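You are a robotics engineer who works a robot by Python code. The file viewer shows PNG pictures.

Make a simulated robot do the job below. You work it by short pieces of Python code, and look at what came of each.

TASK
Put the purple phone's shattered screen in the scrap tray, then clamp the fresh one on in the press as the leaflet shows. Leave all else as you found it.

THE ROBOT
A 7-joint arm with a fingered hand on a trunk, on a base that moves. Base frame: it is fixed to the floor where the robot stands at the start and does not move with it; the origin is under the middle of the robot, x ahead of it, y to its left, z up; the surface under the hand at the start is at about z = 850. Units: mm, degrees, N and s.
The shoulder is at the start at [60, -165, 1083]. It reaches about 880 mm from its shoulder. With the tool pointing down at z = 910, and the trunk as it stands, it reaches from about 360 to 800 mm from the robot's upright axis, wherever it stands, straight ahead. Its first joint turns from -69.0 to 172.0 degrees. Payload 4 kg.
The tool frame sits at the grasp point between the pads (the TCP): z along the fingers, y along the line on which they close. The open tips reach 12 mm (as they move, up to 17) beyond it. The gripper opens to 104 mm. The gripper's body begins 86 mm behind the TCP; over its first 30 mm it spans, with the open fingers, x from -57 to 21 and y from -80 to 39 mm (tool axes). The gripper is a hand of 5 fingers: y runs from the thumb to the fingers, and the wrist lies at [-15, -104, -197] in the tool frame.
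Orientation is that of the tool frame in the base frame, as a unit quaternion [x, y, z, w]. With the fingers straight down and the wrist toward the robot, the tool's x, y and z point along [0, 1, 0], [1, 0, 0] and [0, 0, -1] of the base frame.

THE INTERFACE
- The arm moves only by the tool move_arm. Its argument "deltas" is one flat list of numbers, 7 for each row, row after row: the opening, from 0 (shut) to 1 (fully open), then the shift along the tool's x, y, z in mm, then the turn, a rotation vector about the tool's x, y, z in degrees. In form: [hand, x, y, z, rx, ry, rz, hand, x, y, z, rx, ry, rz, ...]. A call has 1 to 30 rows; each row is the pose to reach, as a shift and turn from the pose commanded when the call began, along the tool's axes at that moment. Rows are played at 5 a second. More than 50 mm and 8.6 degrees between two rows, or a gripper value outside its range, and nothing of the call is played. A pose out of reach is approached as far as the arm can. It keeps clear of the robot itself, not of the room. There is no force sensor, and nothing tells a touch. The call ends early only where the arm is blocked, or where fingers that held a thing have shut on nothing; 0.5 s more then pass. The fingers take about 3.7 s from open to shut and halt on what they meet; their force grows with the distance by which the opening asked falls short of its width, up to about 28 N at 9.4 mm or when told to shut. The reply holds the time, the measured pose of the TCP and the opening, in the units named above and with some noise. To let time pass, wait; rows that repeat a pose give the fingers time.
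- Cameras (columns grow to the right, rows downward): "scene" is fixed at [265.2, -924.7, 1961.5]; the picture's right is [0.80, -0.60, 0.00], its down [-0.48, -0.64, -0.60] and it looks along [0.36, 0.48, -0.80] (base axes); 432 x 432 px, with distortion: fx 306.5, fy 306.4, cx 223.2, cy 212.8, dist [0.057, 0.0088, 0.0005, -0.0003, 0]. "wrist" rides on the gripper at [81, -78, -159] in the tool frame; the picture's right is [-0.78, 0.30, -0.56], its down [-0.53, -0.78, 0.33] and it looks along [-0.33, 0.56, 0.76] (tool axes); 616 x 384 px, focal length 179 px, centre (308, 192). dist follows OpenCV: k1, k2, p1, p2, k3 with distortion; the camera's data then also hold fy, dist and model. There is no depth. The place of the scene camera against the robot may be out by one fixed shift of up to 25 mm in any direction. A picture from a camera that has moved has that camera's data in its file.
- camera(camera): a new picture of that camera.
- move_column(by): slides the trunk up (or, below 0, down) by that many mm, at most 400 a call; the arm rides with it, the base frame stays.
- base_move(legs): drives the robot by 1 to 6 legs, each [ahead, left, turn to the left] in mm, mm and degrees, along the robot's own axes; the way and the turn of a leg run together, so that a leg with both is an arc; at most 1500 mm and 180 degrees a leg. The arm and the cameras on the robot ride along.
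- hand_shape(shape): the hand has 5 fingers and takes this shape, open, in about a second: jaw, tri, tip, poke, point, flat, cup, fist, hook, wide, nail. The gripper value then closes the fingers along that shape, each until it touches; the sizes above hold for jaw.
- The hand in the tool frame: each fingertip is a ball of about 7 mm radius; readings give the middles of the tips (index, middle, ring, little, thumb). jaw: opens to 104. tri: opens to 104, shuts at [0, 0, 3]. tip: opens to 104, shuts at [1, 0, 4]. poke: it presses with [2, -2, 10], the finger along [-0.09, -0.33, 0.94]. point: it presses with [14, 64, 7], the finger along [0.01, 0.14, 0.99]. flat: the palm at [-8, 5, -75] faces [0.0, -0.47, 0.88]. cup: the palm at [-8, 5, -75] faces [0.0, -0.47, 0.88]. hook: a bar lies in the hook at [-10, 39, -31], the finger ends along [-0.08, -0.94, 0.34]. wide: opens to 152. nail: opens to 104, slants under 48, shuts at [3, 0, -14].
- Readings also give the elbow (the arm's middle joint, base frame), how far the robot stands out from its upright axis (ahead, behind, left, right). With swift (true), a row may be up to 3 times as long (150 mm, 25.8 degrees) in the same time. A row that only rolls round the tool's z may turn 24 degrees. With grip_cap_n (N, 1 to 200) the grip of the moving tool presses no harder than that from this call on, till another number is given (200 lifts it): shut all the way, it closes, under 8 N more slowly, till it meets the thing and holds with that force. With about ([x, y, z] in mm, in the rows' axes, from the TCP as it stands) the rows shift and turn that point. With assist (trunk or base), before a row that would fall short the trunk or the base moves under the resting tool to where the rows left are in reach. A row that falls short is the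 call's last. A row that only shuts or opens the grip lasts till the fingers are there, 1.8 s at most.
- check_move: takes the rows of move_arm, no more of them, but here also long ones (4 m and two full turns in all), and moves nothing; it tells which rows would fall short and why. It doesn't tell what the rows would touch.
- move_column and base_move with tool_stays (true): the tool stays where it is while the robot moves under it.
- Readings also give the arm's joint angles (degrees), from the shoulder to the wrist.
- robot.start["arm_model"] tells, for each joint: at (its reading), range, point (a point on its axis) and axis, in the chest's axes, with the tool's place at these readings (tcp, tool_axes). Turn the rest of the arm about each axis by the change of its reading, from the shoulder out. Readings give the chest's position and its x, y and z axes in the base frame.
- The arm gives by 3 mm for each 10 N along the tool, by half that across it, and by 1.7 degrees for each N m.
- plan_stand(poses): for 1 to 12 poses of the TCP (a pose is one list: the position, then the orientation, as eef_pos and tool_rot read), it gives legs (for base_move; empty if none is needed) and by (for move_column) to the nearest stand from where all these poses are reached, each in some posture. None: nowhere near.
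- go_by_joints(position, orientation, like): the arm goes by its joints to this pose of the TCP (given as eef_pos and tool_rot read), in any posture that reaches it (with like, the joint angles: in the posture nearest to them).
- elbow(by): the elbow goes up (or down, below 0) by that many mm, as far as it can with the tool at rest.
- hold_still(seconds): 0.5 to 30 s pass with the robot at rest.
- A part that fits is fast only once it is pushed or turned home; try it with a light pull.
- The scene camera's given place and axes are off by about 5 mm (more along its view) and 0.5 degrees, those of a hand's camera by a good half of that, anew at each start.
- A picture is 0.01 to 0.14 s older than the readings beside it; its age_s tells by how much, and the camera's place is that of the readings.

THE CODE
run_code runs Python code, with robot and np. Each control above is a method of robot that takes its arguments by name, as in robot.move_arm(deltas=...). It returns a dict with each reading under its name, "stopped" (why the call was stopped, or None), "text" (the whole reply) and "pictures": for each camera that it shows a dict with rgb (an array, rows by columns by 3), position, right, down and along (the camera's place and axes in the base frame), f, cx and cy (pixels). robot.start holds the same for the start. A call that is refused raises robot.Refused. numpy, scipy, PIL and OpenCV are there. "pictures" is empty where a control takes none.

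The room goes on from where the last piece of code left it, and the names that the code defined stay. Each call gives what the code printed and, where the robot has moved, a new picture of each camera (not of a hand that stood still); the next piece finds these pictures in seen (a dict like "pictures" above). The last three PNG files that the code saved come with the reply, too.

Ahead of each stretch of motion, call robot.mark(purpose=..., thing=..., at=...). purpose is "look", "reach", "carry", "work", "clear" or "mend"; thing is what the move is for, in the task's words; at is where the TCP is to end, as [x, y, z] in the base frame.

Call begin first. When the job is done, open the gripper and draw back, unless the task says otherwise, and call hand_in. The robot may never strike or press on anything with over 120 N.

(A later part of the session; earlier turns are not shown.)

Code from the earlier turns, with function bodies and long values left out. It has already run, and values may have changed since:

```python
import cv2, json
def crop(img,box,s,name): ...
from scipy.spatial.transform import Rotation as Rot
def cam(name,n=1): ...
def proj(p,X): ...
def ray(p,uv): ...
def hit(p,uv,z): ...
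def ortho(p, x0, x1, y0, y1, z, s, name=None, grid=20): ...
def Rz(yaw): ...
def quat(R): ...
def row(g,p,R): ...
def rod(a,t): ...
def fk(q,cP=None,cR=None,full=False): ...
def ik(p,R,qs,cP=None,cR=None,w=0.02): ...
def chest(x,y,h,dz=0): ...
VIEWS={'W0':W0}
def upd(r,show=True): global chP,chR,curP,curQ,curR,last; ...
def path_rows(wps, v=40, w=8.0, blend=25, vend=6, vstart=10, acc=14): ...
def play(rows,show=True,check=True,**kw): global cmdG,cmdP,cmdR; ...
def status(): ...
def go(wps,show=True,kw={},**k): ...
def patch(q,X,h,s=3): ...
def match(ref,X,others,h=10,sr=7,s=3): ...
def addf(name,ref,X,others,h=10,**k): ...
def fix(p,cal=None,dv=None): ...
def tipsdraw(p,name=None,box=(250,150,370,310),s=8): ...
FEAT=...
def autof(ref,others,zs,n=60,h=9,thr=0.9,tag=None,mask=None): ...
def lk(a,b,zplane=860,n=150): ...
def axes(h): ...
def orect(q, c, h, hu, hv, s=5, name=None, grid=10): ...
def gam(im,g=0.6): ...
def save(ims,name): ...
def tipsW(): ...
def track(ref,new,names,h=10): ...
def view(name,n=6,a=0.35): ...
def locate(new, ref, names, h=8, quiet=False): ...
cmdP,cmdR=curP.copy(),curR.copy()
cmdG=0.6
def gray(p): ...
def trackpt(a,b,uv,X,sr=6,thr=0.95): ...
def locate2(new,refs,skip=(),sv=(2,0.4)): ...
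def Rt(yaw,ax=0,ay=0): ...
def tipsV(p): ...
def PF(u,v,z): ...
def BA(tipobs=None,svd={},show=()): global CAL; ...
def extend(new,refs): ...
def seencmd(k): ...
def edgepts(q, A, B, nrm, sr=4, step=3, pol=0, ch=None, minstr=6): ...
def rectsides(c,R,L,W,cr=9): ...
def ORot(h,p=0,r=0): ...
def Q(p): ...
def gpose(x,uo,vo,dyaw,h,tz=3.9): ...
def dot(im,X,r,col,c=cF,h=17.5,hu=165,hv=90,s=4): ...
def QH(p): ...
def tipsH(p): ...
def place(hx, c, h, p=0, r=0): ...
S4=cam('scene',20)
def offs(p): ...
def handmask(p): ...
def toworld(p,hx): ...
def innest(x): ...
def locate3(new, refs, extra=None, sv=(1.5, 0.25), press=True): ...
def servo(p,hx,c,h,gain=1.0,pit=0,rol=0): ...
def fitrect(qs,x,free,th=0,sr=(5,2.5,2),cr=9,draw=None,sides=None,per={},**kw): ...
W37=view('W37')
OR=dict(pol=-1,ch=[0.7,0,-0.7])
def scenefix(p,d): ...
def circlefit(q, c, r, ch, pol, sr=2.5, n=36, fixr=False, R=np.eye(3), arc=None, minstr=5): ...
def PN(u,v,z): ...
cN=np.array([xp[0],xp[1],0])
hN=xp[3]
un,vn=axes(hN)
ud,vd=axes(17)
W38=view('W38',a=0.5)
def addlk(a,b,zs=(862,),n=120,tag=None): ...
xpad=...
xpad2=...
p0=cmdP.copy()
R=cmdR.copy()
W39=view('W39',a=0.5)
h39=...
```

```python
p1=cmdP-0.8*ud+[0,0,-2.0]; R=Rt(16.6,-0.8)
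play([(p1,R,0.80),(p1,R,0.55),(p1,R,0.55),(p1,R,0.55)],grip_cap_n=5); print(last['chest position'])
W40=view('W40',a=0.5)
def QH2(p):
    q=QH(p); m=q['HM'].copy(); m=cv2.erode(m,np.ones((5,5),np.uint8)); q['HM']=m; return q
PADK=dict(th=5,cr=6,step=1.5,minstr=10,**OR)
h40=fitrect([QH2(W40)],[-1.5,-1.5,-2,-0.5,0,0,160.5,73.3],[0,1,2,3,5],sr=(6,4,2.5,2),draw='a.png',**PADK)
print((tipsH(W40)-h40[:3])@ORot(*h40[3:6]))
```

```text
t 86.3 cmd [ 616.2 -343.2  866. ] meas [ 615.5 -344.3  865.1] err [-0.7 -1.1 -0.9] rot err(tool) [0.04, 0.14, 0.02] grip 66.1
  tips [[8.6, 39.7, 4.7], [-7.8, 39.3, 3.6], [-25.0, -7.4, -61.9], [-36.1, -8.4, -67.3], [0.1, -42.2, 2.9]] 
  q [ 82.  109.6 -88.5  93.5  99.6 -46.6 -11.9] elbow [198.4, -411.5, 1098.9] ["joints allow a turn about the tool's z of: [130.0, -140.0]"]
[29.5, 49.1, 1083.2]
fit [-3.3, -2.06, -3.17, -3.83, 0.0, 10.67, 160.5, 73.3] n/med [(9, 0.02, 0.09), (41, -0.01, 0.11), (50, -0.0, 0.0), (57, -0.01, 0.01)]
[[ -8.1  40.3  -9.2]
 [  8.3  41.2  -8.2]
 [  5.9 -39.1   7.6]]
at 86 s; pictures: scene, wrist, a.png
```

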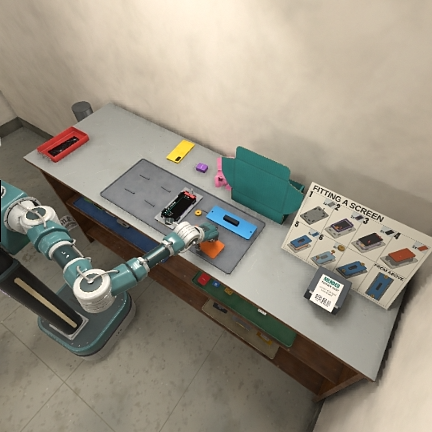

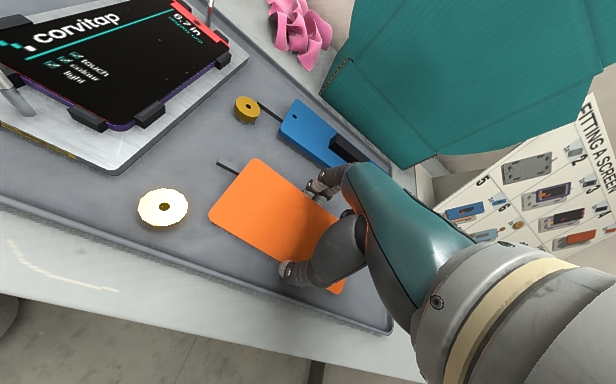

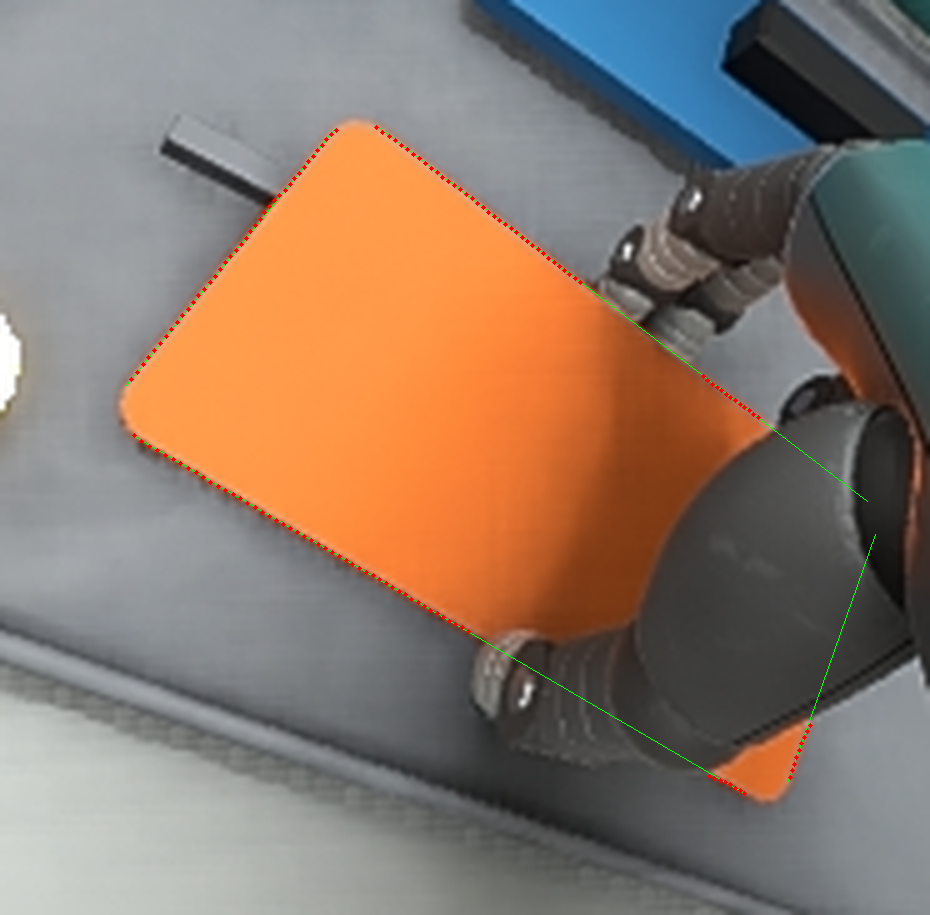

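```python
cR=np.array([627,-340.5,0]); p0=cmdP.copy(); R=Rt(16.6,-2.0)
robot.mark(purpose='mend',thing="orange pad of the press",at=(p0+33*ud).tolist())
play([(p0+2*ud+[0,0,.3],R,0.80),(p0+2*ud+[0,0,.3],R,0.80)]+[(p0+a*ud+[0,0,.3],R,0.80) for a in (3,6,10,15,19,21)]); print(last['chest position'])
W41=view('W41',a=0.5); locate3('W41',['W37'])
h41=fitrect([QH2(W41)],[-3,-8,-2.5,-2,0,11,160.5,73.3],[0,1,2,3,5],sr=(8,5,2.5,2),draw='a.png',**PADK)
print((tipsH(W41)-h41[:3])@ORot(*h41[3:6])); xw=toworld(W41,h41); print(xw,(xw[:3]-cR)@ud)
orect(fix(W41),(627,-340.5,859),17,70,130,5,'b.png');
```

```text
t 88.4 cmd [ 636.3 -337.   866.3] meas [ 634.9 -338.2  866.2] err [-1.4 -1.2 -0.1] rot err(tool) [-0.13, 0.02, 0.02] grip 85.3
  tips [[9.5, 48.1, 3.7], [-7.8, 48.3, 4.4], [-24.9, -6.8, -55.3], [-36.0, -8.1, -61.9], [-0.1, -51.8, 2.7]] 
  q [ 81.9 106.8 -88.4  91.2  99.3 -45.3 -11.4] elbow [210.6, -406.8, 1093.2] ["joints allow a turn about the tool's z of: [190.0, -140.0]"]
[30.1, 49.3, 1083.9]
W41 5 pts {'far': 26, 'near': 9, 'left': 19, 'right': 69} seen-cmd [-0.44, -0.34, -0.47] rot [0.05, 0.05, 0.02] sd [0.1, 0.11, 0.47, 0.06, 0.08, 0.03] med 0.03
fit [-5.82, -8.28, -2.38, 0.29, 0.0, 10.45, 160.5, 73.3] n/med [(9, -0.0, 0.07), (41, 0.0, 0.0), (77, 0.01, 0.08), (65, 0.01, 0.01)]
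[[ -3.4  55.2 -11.5]
 [ 13.9  55.2 -12.2]
 [  5.7 -42.9   7.6]]
[ 626.3 -334.1  863.2  -73.1    0.    12.4  160.5   73.3] 1.194783321174617
at 89 s; pictures: scene, wrist, a.png, b.png
```

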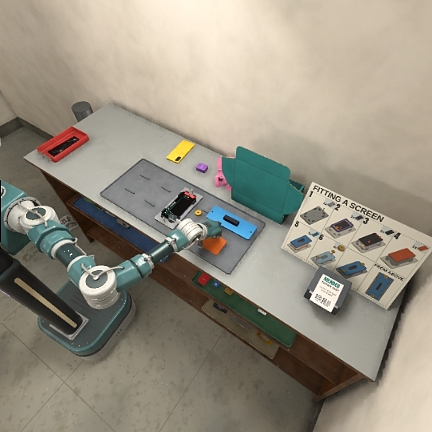

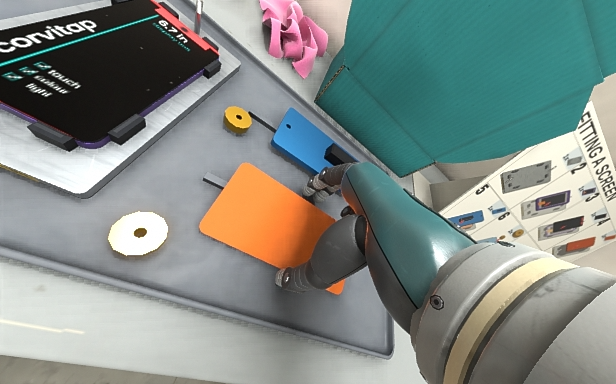

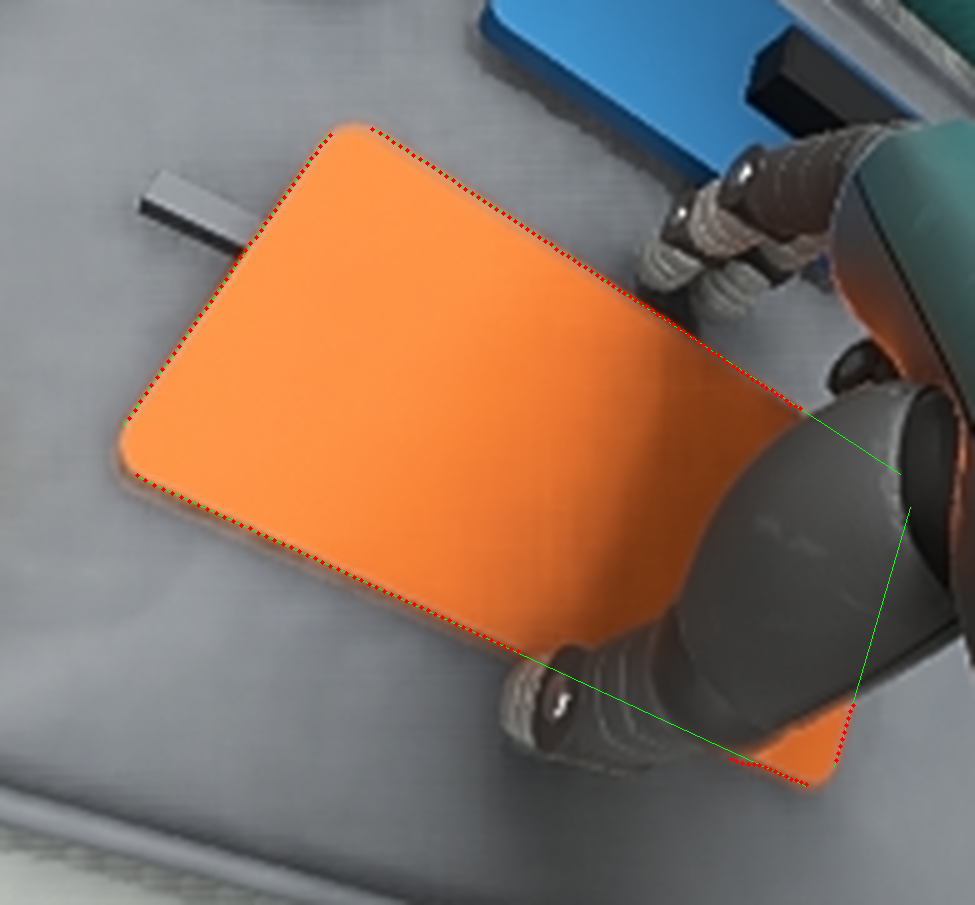

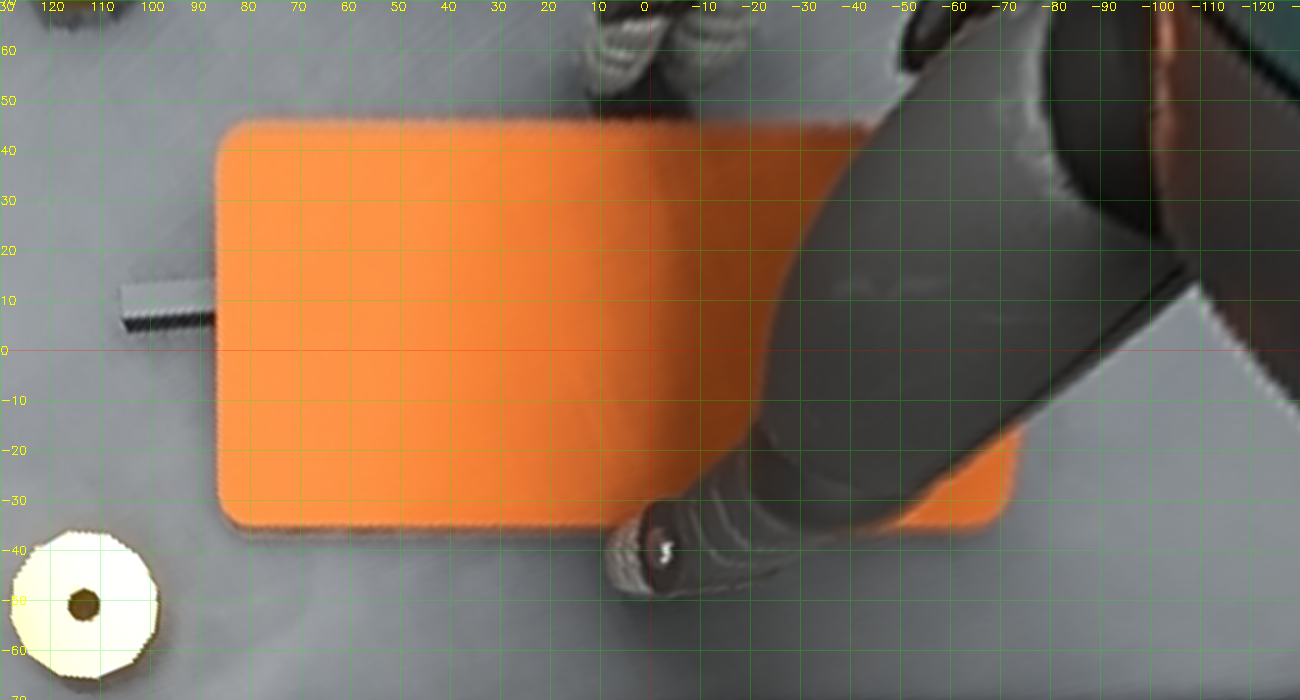

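```python
p0=cmdP.copy(); R=cmdR.copy(); R2=Rt(17,-0.8)
play([(p0+a*ud,R,0.80) for a in (2,6,9.5,11.3,12)]+[(p0+10.5*ud+[0,0,0.8],R,0.80),(p0+8.5*ud+[0,0,1.4],R,0.80),(p0+6.5*ud+2.5*vd+[0,0,1],R2,0.80),(p0+5.5*ud+5.5*vd+[0,0,0.2],R2,0.80)]); print(last['chest position'])
W42=view('W42',a=0.5); locate3('W42',['W37'])
h42=fitrect([QH2(W42)],[0,-1.5,-2,0,0,0,160.5,73.3],[0,1,2,3,5],sr=(8,5,2.5,2),draw='a.png',**PADK)
print((tipsH(W42)-h42[:3])@ORot(*h42[3:6])); xw=toworld(W42,h42); print(xw,(xw[:3]-cR)@ud)
orect(fix(W42),(627,-340.5,864),17,70,130,5,'b.png');
```

```text
t 90.9 cmd [ 639.9 -330.2  866.5] meas [ 640.9 -330.6  866. ] err [ 1.  -0.4 -0.5] rot err(tool) [-0.19, 0.02, -0.09] grip 83.7
  tips [[9.5, 48.1, 3.7], [-7.8, 48.3, 4.4], [-24.9, -6.8, -55.3], [-36.0, -8.1, -61.9], [-0.6, -50.1, 2.9]] 
  q [ 81.3 105.4 -87.2  91.   98.2 -46.7 -10.3] elbow [223.6, -405.0, 1092.7] ["joints allow a turn about the tool's z of: [190.0, -110.0]"]
[30.3, 48.3, 1083.6]
W42 5 pts {'far': 27, 'near': 10, 'left': 26, 'right': 69} seen-cmd [0.44, 0.59, -0.24] rot [-0.09, -0.08, -0.13] sd [0.1, 0.09, 0.43, 0.06, 0.07, 0.03] med 0.02
fit [-1.59, 0.84, -5.15, 2.3, 0.0, -8.07, 160.5, 73.3] n/med [(5, 0.04, 0.11), (41, -0.01, 0.14), (83, -0.0, 0.21), (60, 0.01, 0.17)]
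[[ -6.   46.9   8.1]
 [ 11.3  46.5   7.3]
 [  0.1 -50.8  -4.9]]
[ 640.8 -327.8  861.1  -70.6   -0.1   -7.2  160.5   73.3] 16.88153075288429
at 91 s; pictures: scene, wrist, a.png, b.png
```

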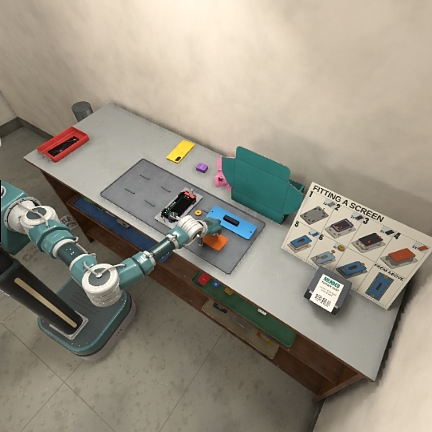

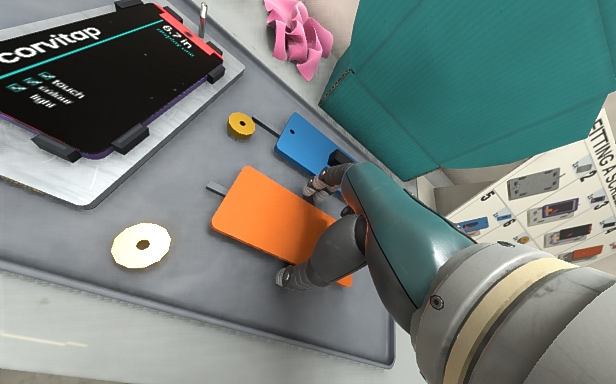

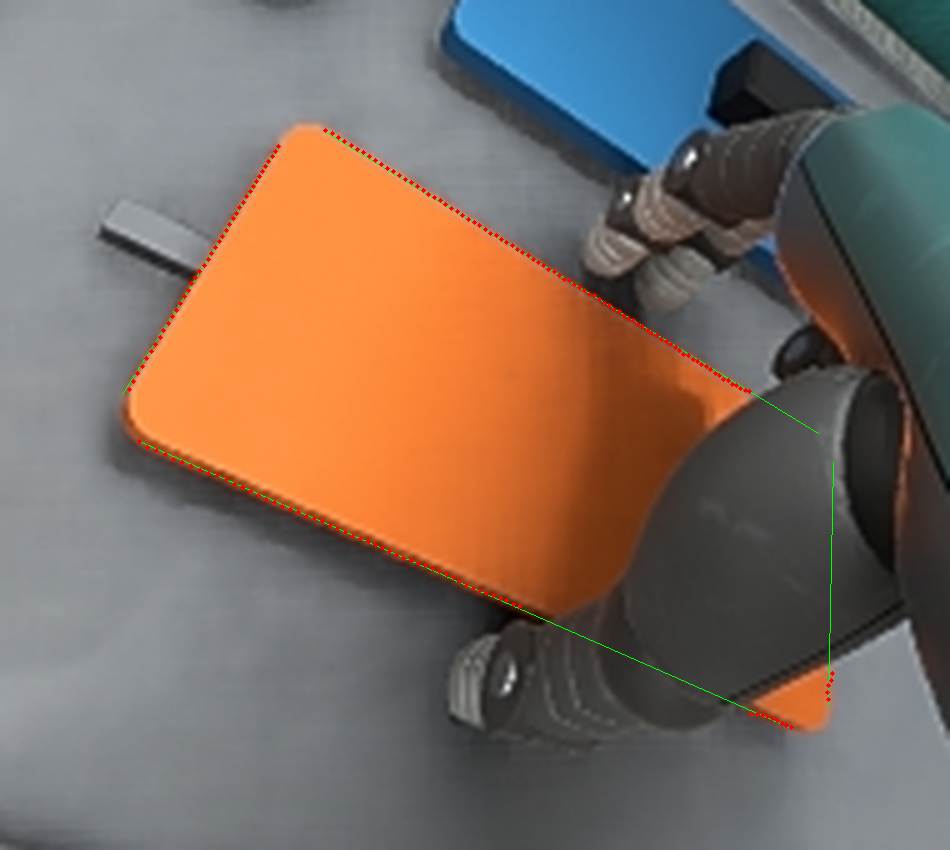

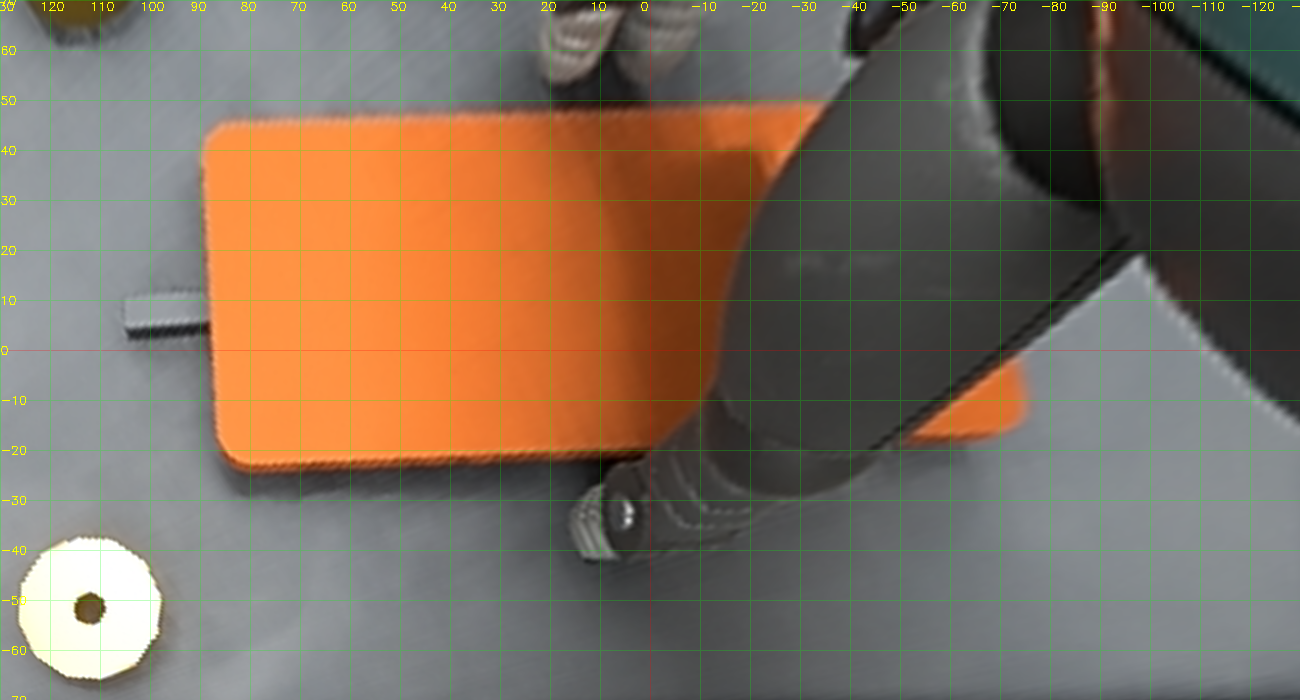

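```python
p0=cmdP.copy(); R=Rt(19.2,-0.4); ud2,vd2=axes(19.2)
robot.mark(purpose='mend',thing="orange pad of the press",at=(p0-9.6*ud2).tolist())
play([(p0-a*ud2+1.2*vd2+[0,0,-0.3],R,0.80) for a in (2.5,6,8.3,9.6)]+[(p0-a*ud2+1.2*vd2+[0,0,-0.1],R,0.80) for a in (8.6,6.5,3.5)]); print(last['chest position'])
W43=view('W43',a=0.5); locate3('W43',['W37'])
h43=fitrect([QH2(W43)],[0,0,-2,0,0,0,160.5,73.3],[0,1,2,3,5],sr=(8,5,2.5,2),draw='a.png',**PADK)
print((tipsH(W43)-h43[:3])@ORot(*h43[3:6])); xw=toworld(W43,h43); print(xw,(xw[:3]-cR)@ud)
orect(fix(W43),(627,-340.5,864),17,70,130,5,'b.png');
```

```text
t 92.7 cmd [ 636.2 -330.2  866.4] meas [ 637.4 -330.4  864.9] err [ 1.2 -0.2 -1.5] rot err(tool) [-0.16, 0.4, 0.14] grip 84.1
  tips [[9.4, 49.2, 4.5], [-7.9, 48.9, 4.4], [-24.9, -6.8, -55.3], [-36.0, -8.1, -61.9], [-0.6, -50.1, 2.9]] 
  q [ 81.5 105.5 -87.5  90.3 101.  -47.5 -14.1] elbow [219.0, -407.1, 1094.4] ["joints allow a turn about the tool's z of: [200.0, -110.0]"]
[30.4, 48.3, 1083.6]
W43 5 pts {'far': 29, 'near': 12, 'left': 30, 'right': 69} seen-cmd [0.69, 0.02, -0.68] rot [-0.11, 0.35, 0.1] sd [0.1, 0.09, 0.42, 0.06, 0.07, 0.03] med 0.03
fit [-1.17, 0.64, -2.29, 0.62, 0.0, -0.39, 160.5, 73.3] n/med [(6, -0.0, 0.2), (41, 0.01, 0.1), (60, 0.0, 0.0), (62, -0.0, 0.11)]
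[[ -7.7  48.7  -1.9]
 [  9.6  48.2  -1.8]
 [  1.2 -50.8  -0.9]]
[ 637.1 -328.8  863.4  -70.3    0.3    0.1  160.5   73.3] 13.107789318252735
at 93 s; pictures: scene, wrist, a.png, b.png
```

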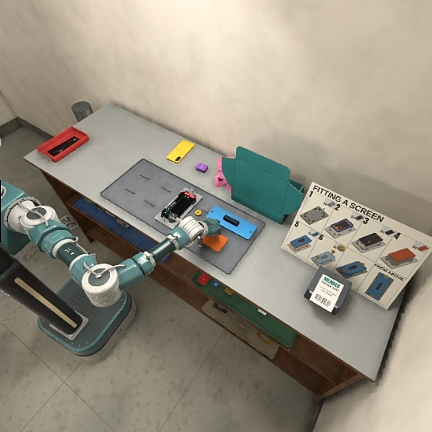

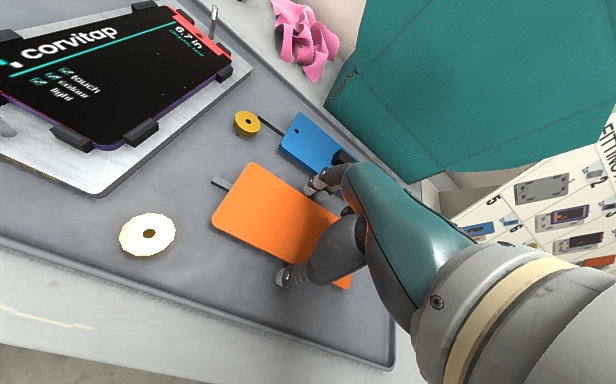

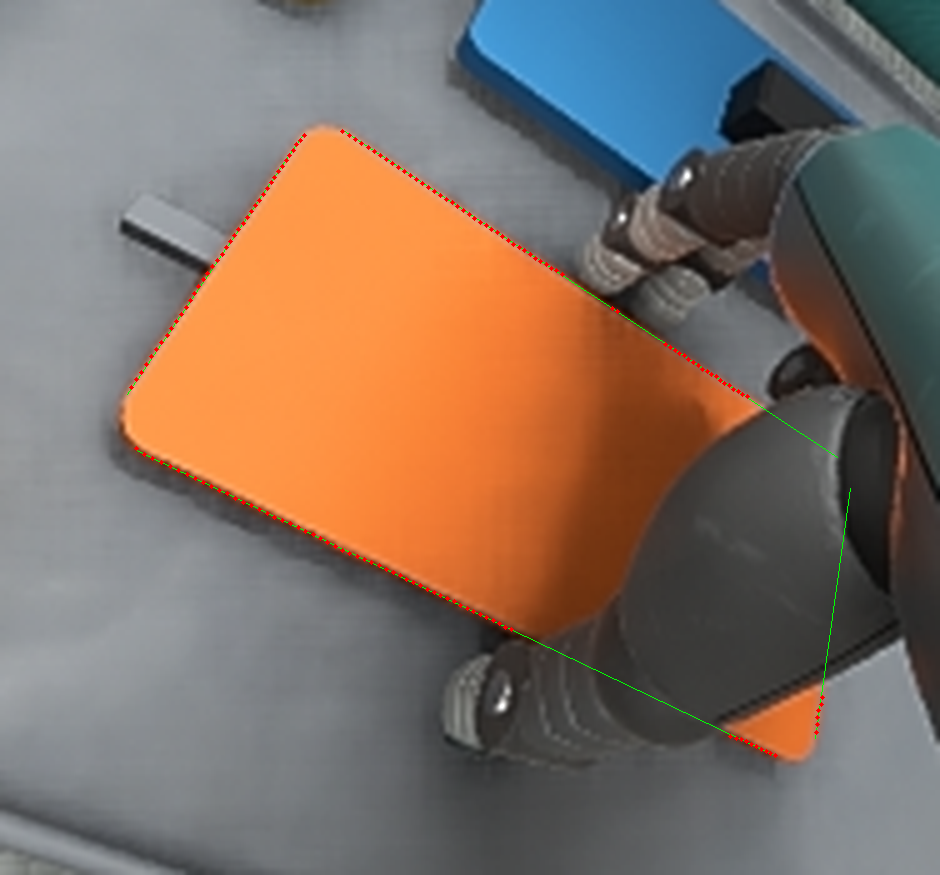

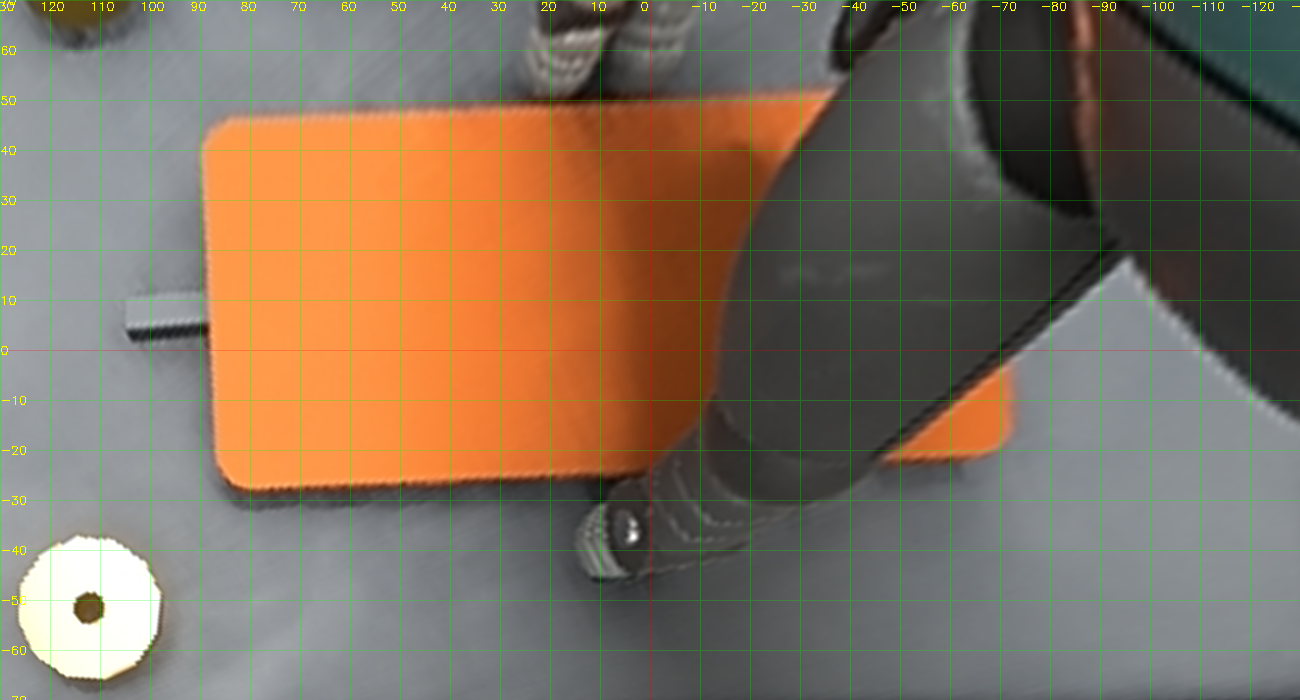

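```python
p1=cmdP+1.7*ud2; R=cmdR
robot.mark(purpose='reach',thing="orange pad of the press",at=p1.tolist())
play([(p1,R,0.80),(p1,R,0.55),(p1,R,0.55),(p1,R,0.55)],grip_cap_n=5)
W44=view('W44',a=0.5)
h44=fitrect([QH2(W44)],[-1.2,-1.5,-2.3,0,0,0,160.5,73.3],[0,1,2,3,5],sr=(6,4,2.5,2),draw='a.png',**PADK)
rel=(tipsH(W44)-h44[:3])@ORot(*h44[3:6]); print(rel)
if rel[:,2].max()<1.5:
    robot.mark(purpose='carry',thing="orange pad of the press",at=(cN+[0,0,879]).tolist())
    go([(cmdP+[0,0,12],cmdR,cmdG)],v=6,vstart=2,vend=5,acc=3)
    W45=view('W45',a=0.5)
    h45=fitrect([QH2(W45)],h44,[0,1,2,3,4,5],sr=(6,4,2.5,2),draw='b.png',**PADK)
    print((tipsH(W45)-h45[:3])@ORot(*h45[3:6]))
```

```text
t 94.3 cmd [ 637.8 -329.6  866.4] meas [ 637.9 -329.2  866.1] err [ 0.1  0.4 -0.3] rot err(tool) [-0.32, 0.37, 0.14] grip 69.6
  tips [[8.9, 41.4, 4.0], [-7.7, 41.5, 4.1], [-24.9, -7.6, -62.5], [-35.7, -6.8, -68.2], [-0.6, -44.7, 2.7]] 
  q [ 81.5 105.3 -87.4  90.2 100.8 -47.4 -13.8] elbow [224.9, -405.3, 1093.4] ["joints allow a turn about the tool's z of: [200.0, -110.0]"]
fit [-0.21, -1.48, -2.47, 0.51, 0.0, -0.94, 160.5, 73.3] n/med [(9, 0.02, 0.24), (41, -0.01, 0.11), (54, -0.01, 0.06), (56, 0.0, 0.1)]
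[[ -8.3  43.   -0.8]
 [  8.3  42.9  -0.9]
 [  0.4 -43.2  -0.9]]
t 95.4 cmd [ 637.8 -329.6  878.4] meas [ 638.6 -330.3  877.5] err [ 0.8 -0.7 -0.9] rot err(tool) [-0.16, 0.4, 0.14] grip 71.8
  tips [[8.5, 39.7, 4.3], [-7.7, 41.5, 4.1], [-25.4, -6.5, -64.5], [-36.8, -5.6, -69.4], [-0.6, -44.7, 2.7]] 
  q [ 81.7 105.6 -85.5  90.5 100.4 -49.5 -13.3] elbow [221.4, -405.1, 1097.2] ["joints allow a turn about the tool's z of: [200.0, -100.0]"]
fit [-0.46, -1.94, -2.75, 0.23, 0.75, -0.22, 160.5, 73.3] n/med [(8, -0.02, 0.13), (41, -0.01, 0.01), (54, -0.0, 0.07), (57, -0.0, 0.0)]
[[ -7.9  41.7  -1.5]
 [  8.4  43.4  -1.1]
 [  0.9 -42.8  -0.1]]
at 95 s; pictures: scene, wrist, a.png, b.png
```

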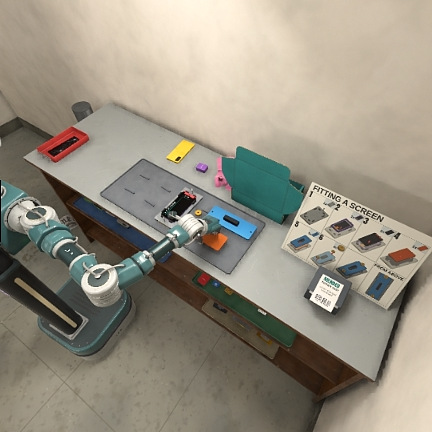

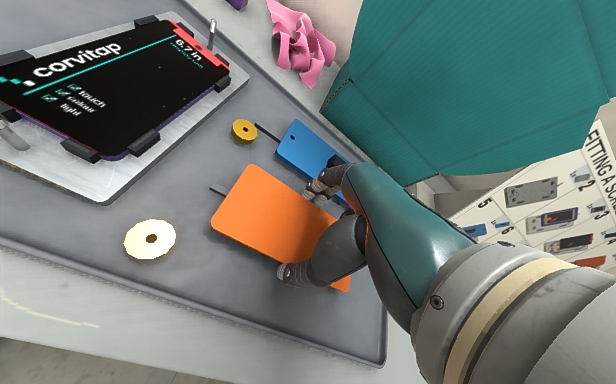

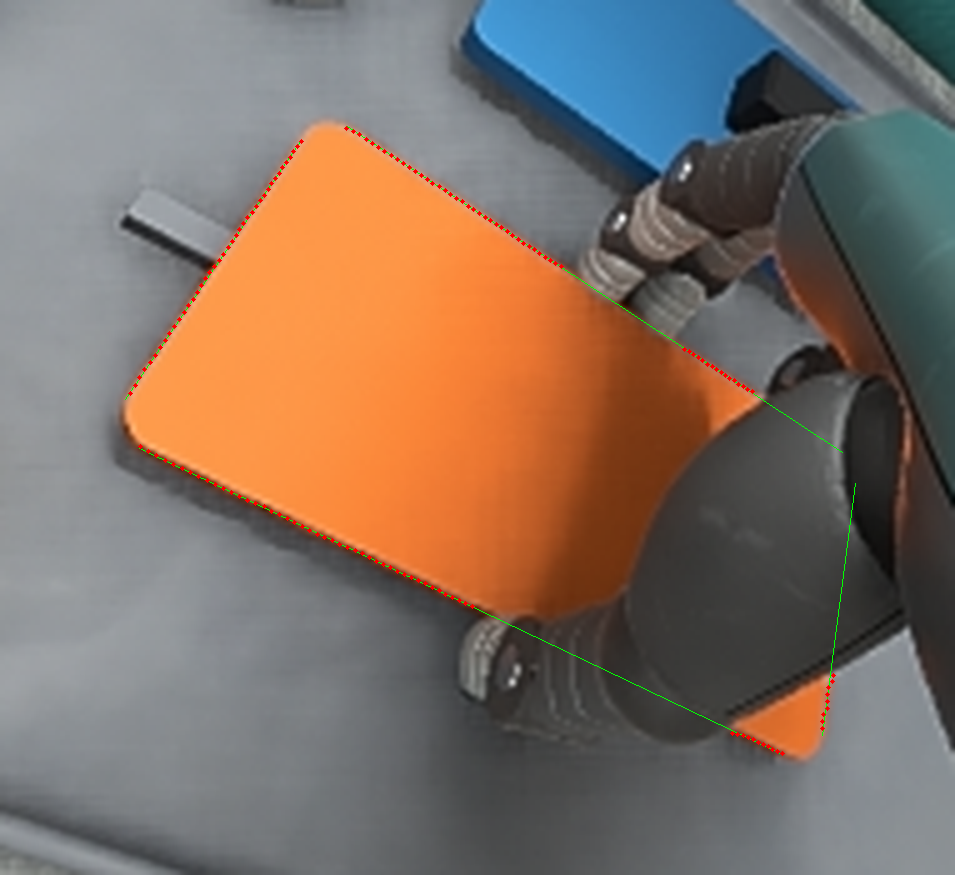

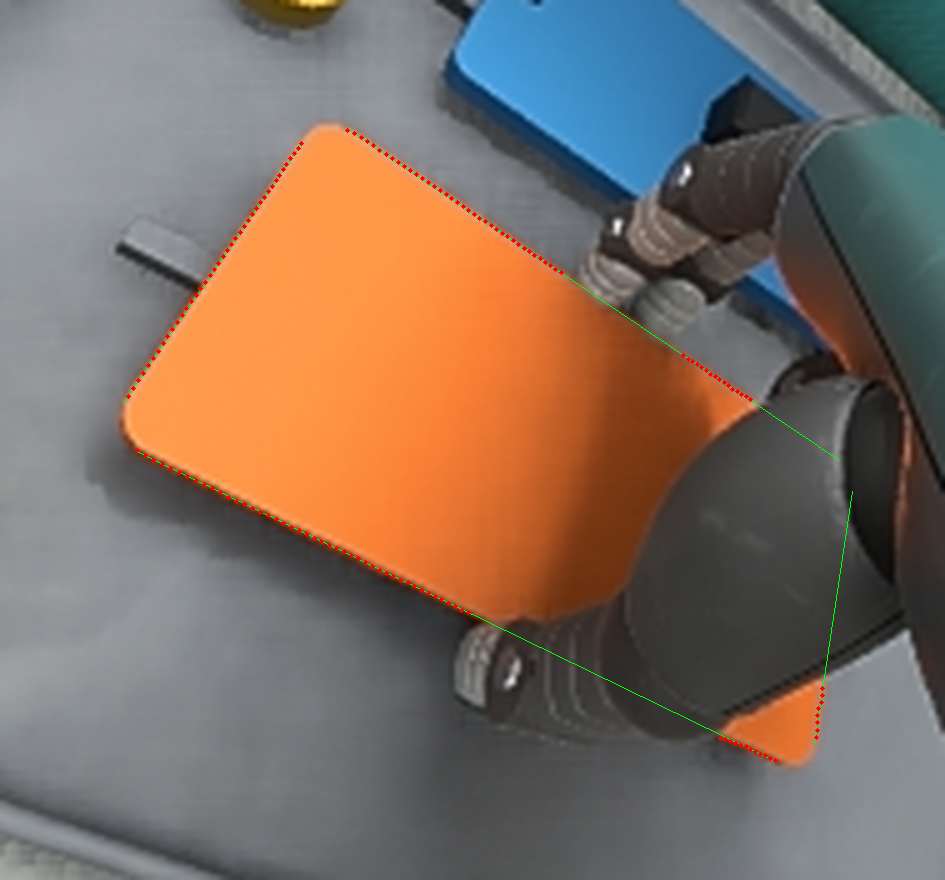

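```python
pA,RA=place(h45,cN+[0,0,883],hN); o=np.array([0.5,0.0,-0.4]); RA=RA@Rot.from_rotvec([0.0,0.15,0],degrees=True).as_matrix()
go([(cmdP+[0,0,42],cmdR,cmdG),(pA-o+[0,0,34],RA,cmdG),(pA-o,RA,cmdG)],v=30,w=7.5,vstart=6,acc=8,vend=3,blend=7)
W46=view('W46',a=0.5); locate3('W46',['W36','W22','W4','W3','W2'])
h46=fitrect([QH2(W46)],h45,[0,1,2,3,4,5],sr=(4,2.5,2),draw='a.png',**PADK); innest(toworld(W46,h46))
orect(fix(W46),cN+[0,0,883],hN,120,70,5,'b.png');
```

```text
t 99.5 cmd [ 624.7 -124.3  886.2] meas [ 627.  -124.2  885.3] err [ 2.3  0.1 -0.9] rot err(tool) [-0.27, 0.05, 0.24] grip 68.8
  tips [[8.5, 39.7, 4.3], [-7.7, 41.5, 4.1], [-25.5, -5.2, -64.0], [-36.8, -5.6, -69.4], [-0.6, -44.7, 2.7]] 
  q [ 83.3  77.2 -81.7  78.  125.2 -86.8 -84.4] elbow [368.7, -332.1, 1077.7] ["joints allow a turn about the tool's z of: [230.0, -100.0]"]
W46 19 pts {'far': 13, 'near': 32, 'left': 9, 'right': 56} seen-cmd [1.13, 0.47, -0.36] rot [-0.27, 0.08, 0.18] sd [0.05, 0.03, 0.1, 0.04, 0.03, 0.02] med 0.13
fit [-0.55, -1.98, -2.06, 0.42, 1.07, -1.04, 160.5, 73.3] n/med [(8, -0.03, 0.13), (41, -0.0, 0.12), (54, -0.01, 0.07), (56, 0.01, 0.12)]
in nest frame u,v,z [0.64, 0.22, 883.72] dheading,pitch,roll [0.02, 0.55, -0.56]
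at 100 s; pictures: scene, wrist, a.png, b.png
```

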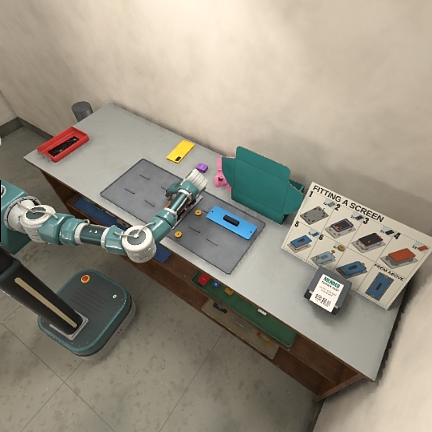

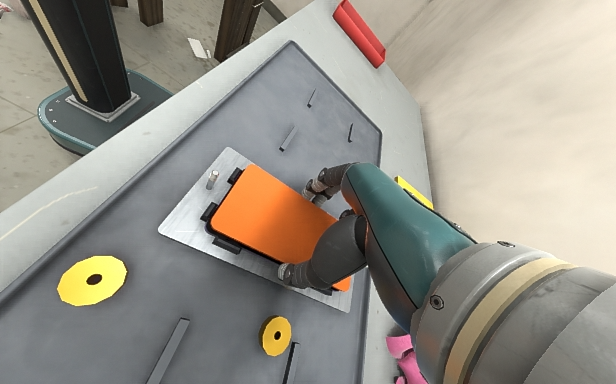

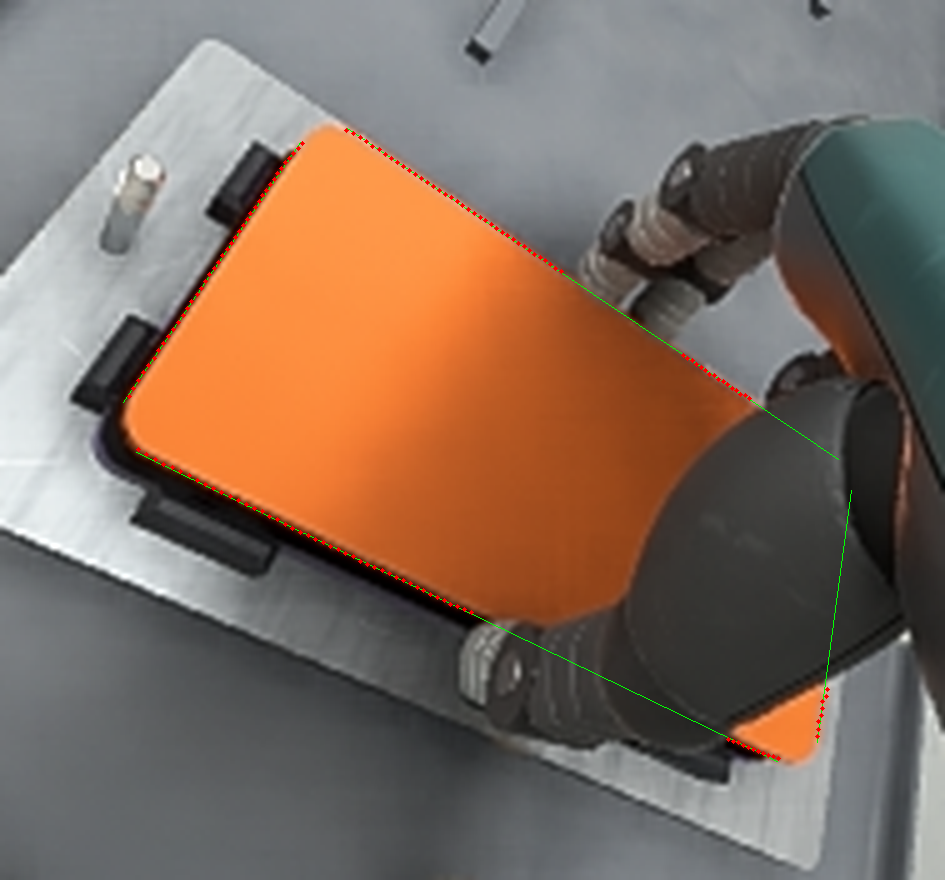

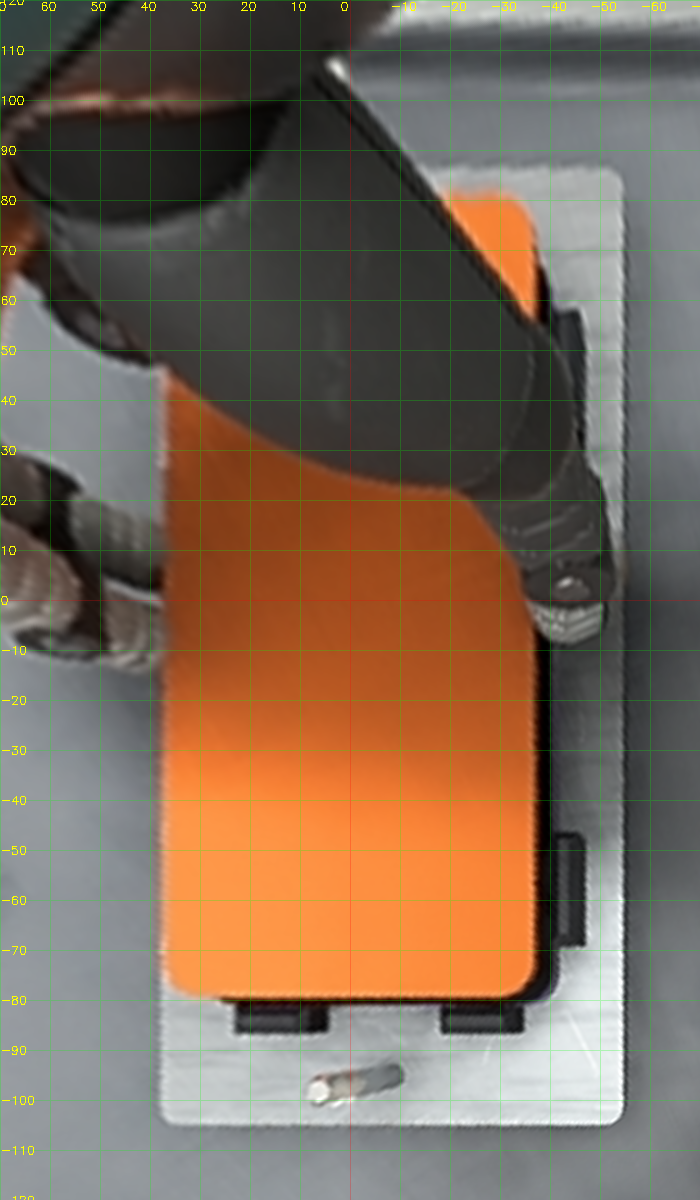

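```python
p0=cmdP-0.8*un-0.3*vn
play([(p0+[0,0,-7.2*t],cmdR,cmdG) for t in (0.2,0.5,0.8,1)],show=False)
W47=view('W47',a=0.5); locate3('W47',['W36','W22','W4','W3','W2'])
h47=fitrect([QH2(W47)],h46,[0,1,2,3,4,5],sr=(4,2.5,2),**PADK); xw=toworld(W47,h47); innest(xw)
if np.linalg.norm((xw[:3]-cN)[:2])<0.9:
    robot.mark(purpose='clear',thing="orange pad of the press",at=cmdP.tolist())
    play([(cmdP,cmdR,0.82)])
    W48=view('W48',a=0.5); locate3('W48',['W36','W22','W4','W3','W2'])
    h48=fitrect([QH2(W48)],h47,[0,1,2,3,4,5],sr=(4,2.5,2),draw='a.png',**PADK); innest(toworld(W48,h48))
    orect(fix(W48),cN+[0,0,875.5],hN,120,70,5,'b.png');
```

```text
W47 19 pts {'far': 14, 'near': 32, 'left': 24, 'right': 56} seen-cmd [0.54, 0.52, 0.19] rot [-0.26, -0.0, 0.22] sd [0.04, 0.03, 0.09, 0.04, 0.03, 0.02] med 0.19
fit [-0.37, -2.02, -1.48, 0.62, 1.45, -1.94, 160.5, 73.3] n/med [(8, 0.0, 0.31), (41, 0.0, 0.12), (54, 0.05, 0.14), (56, -0.0, 0.11)]
in nest frame u,v,z [-0.54, 0.1, 877.65] dheading,pitch,roll [0.17, 0.84, -1.46]
t 102.1 cmd [ 624.  -124.9  879. ] meas [ 624.3 -124.   878.1] err [ 0.3  0.9 -0.9] rot err(tool) [-0.27, 0.05, 0.24] grip 83.7
  tips [[9.2, 49.7, 3.8], [-8.3, 49.7, 4.1], [-25.1, -6.2, -56.7], [-35.3, -8.0, -63.0], [-0.1, -51.5, 2.5]] 
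  q [ 82.5  77.4 -81.9  78.4 125.3 -85.9 -85. ] elbow [367.3, -331.5, 1074.7] ["joints allow a turn about the tool's z of: [230.0, -100.0]"]
W48 19 pts {'far': 14, 'near': 32, 'left': 30, 'right': 53} seen-cmd [0.51, 0.62, -0.05] rot [-0.26, 0.03, 0.2] sd [0.04, 0.03, 0.08, 0.03, 0.03, 0.02] med 0.06
fit [-0.37, -2.23, -2.33, 0.68, 1.39, -1.12, 160.5, 73.3] n/med [(8, -0.05, 0.2), (41, 0.01, 0.14), (78, -0.01, 0.16), (61, -0.0, 0.09)]
in nest frame u,v,z [-0.53, 0.0, 876.57] dheading,pitch,roll [0.25, 0.82, -0.65]
at 102 s; pictures: scene, wrist, a.png, b.png
```

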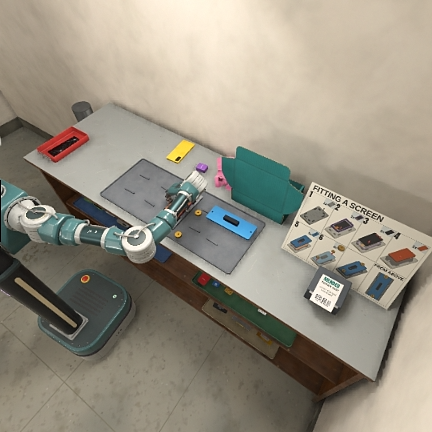

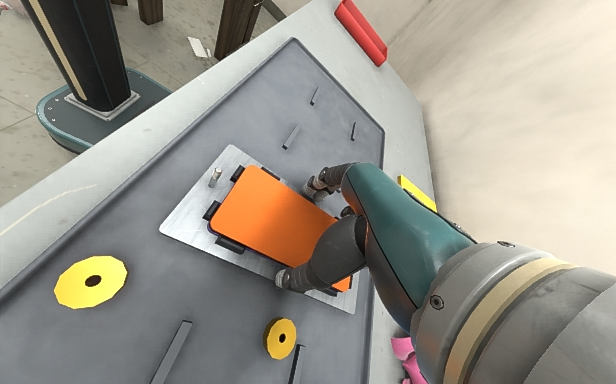

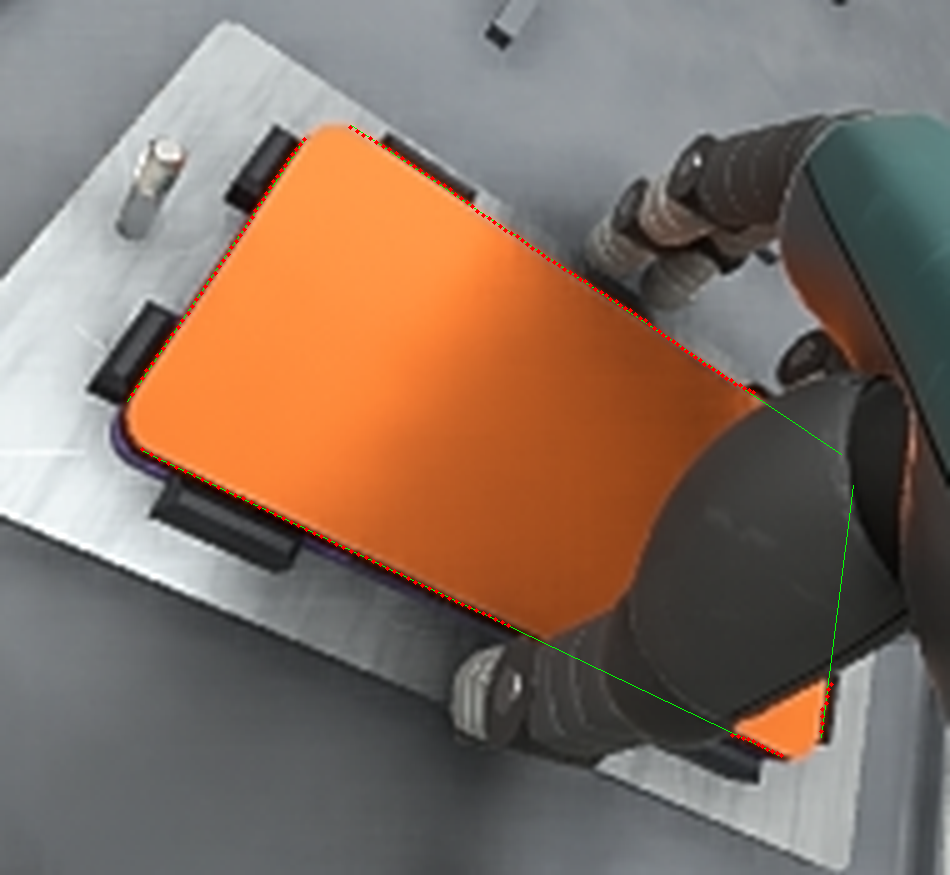

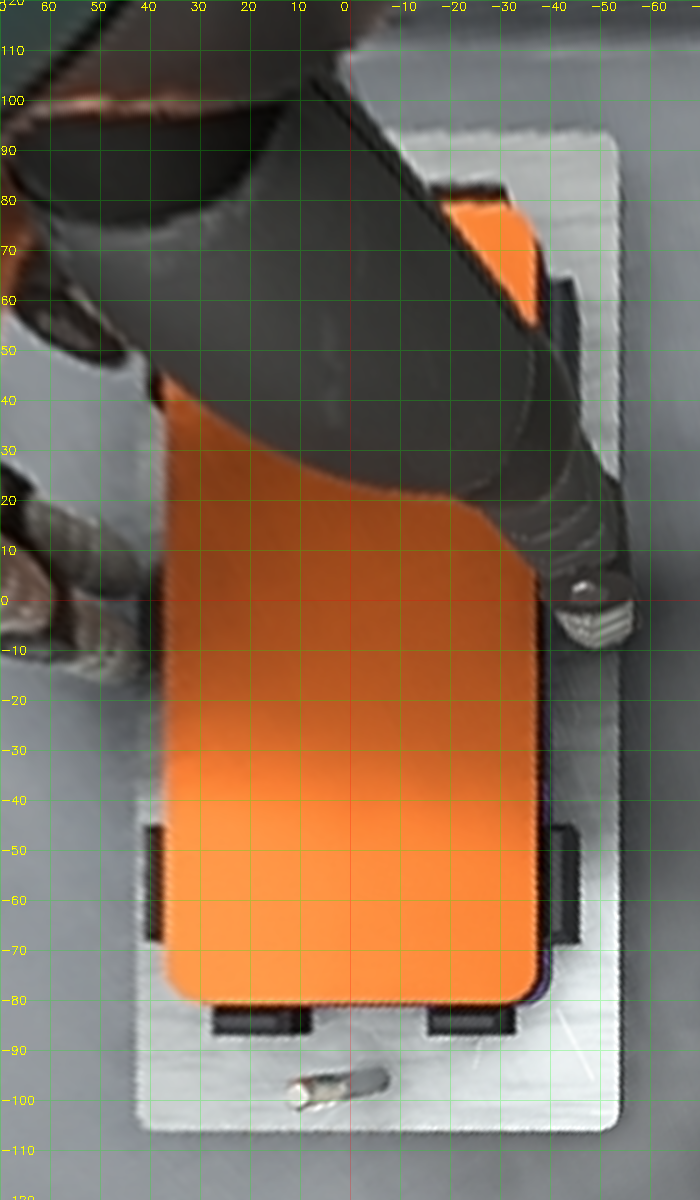

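```python
BL=dict(pol=-1,ch=[-0.7,0,0.7])
c0=np.array([700,-300,0])+49*un-48*vn
VS=('W37','W38','W41','W43')
xpl=fitrect([Q(VIEWS[k]) for k in VS],[c0[0],c0[1],863,hN+1-90,0,-7,216,80],[0,1,2,3,5,7],th=0,sr=(5,3,2),cr=6,sides=('near','left','right'),pol=-1,ch=[0,0.3,0.9],draw='a.png')
Rp=ORot(*xpl[3:6])
for k in VS:
    c,r,n,e=circlefit(Q(VIEWS[k]),xpl[:3]-97*Rp[:,0],3.5,[0,0.3,.9],1,sr=3,R=Rp); print(k,(c-xpl[:3])@Rp,round(r,2),n)
def tri(obs):
    A=np.zeros((3,3)); b=np.zeros(3)
    for q,uv in obs:
        d=ray(q,uv); M=np.eye(3)-np.outer(d,d); A+=M; b+=M@q['position']
    X=np.linalg.solve(A,b); return X,[np.round(proj(q,X)-uv,1).tolist() for q,uv in obs]
crop(W37['rgb'],(280,0,616,200),4,'b.png'); crop(S4['rgb'],(210,135,315,235),11,'c.png')
```

```text
fit [757.94, -333.42, 866.21, -70.49, 0.0, -0.86, 216.0, 74.59] n/med [(21, 0.16, 0.16), (26, -0.06, 0.1), (31, 0.05, 0.12), (21, 0.03, 0.1), (24, 0.02, 0.03), (20, -0.06, 0.06), (21, -0.05, 0.13), (14, 0.05, 0.06), (20, 0.05, 0.05), (21, -0.05, 0.12), (22, -0.03, 0.05), (16, -0.03, 0.07)]
W37 [-97.9   1.3  -0. ] 3.1 36
W38 [-98.2   1.7   0. ] 3.13 36
W41 [-98.2   1.6   0. ] 3.24 36
W43 [-98.1   1.7   0. ] 3.17 36
at 102 s; pictures: a.png, b.png, c.png
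```

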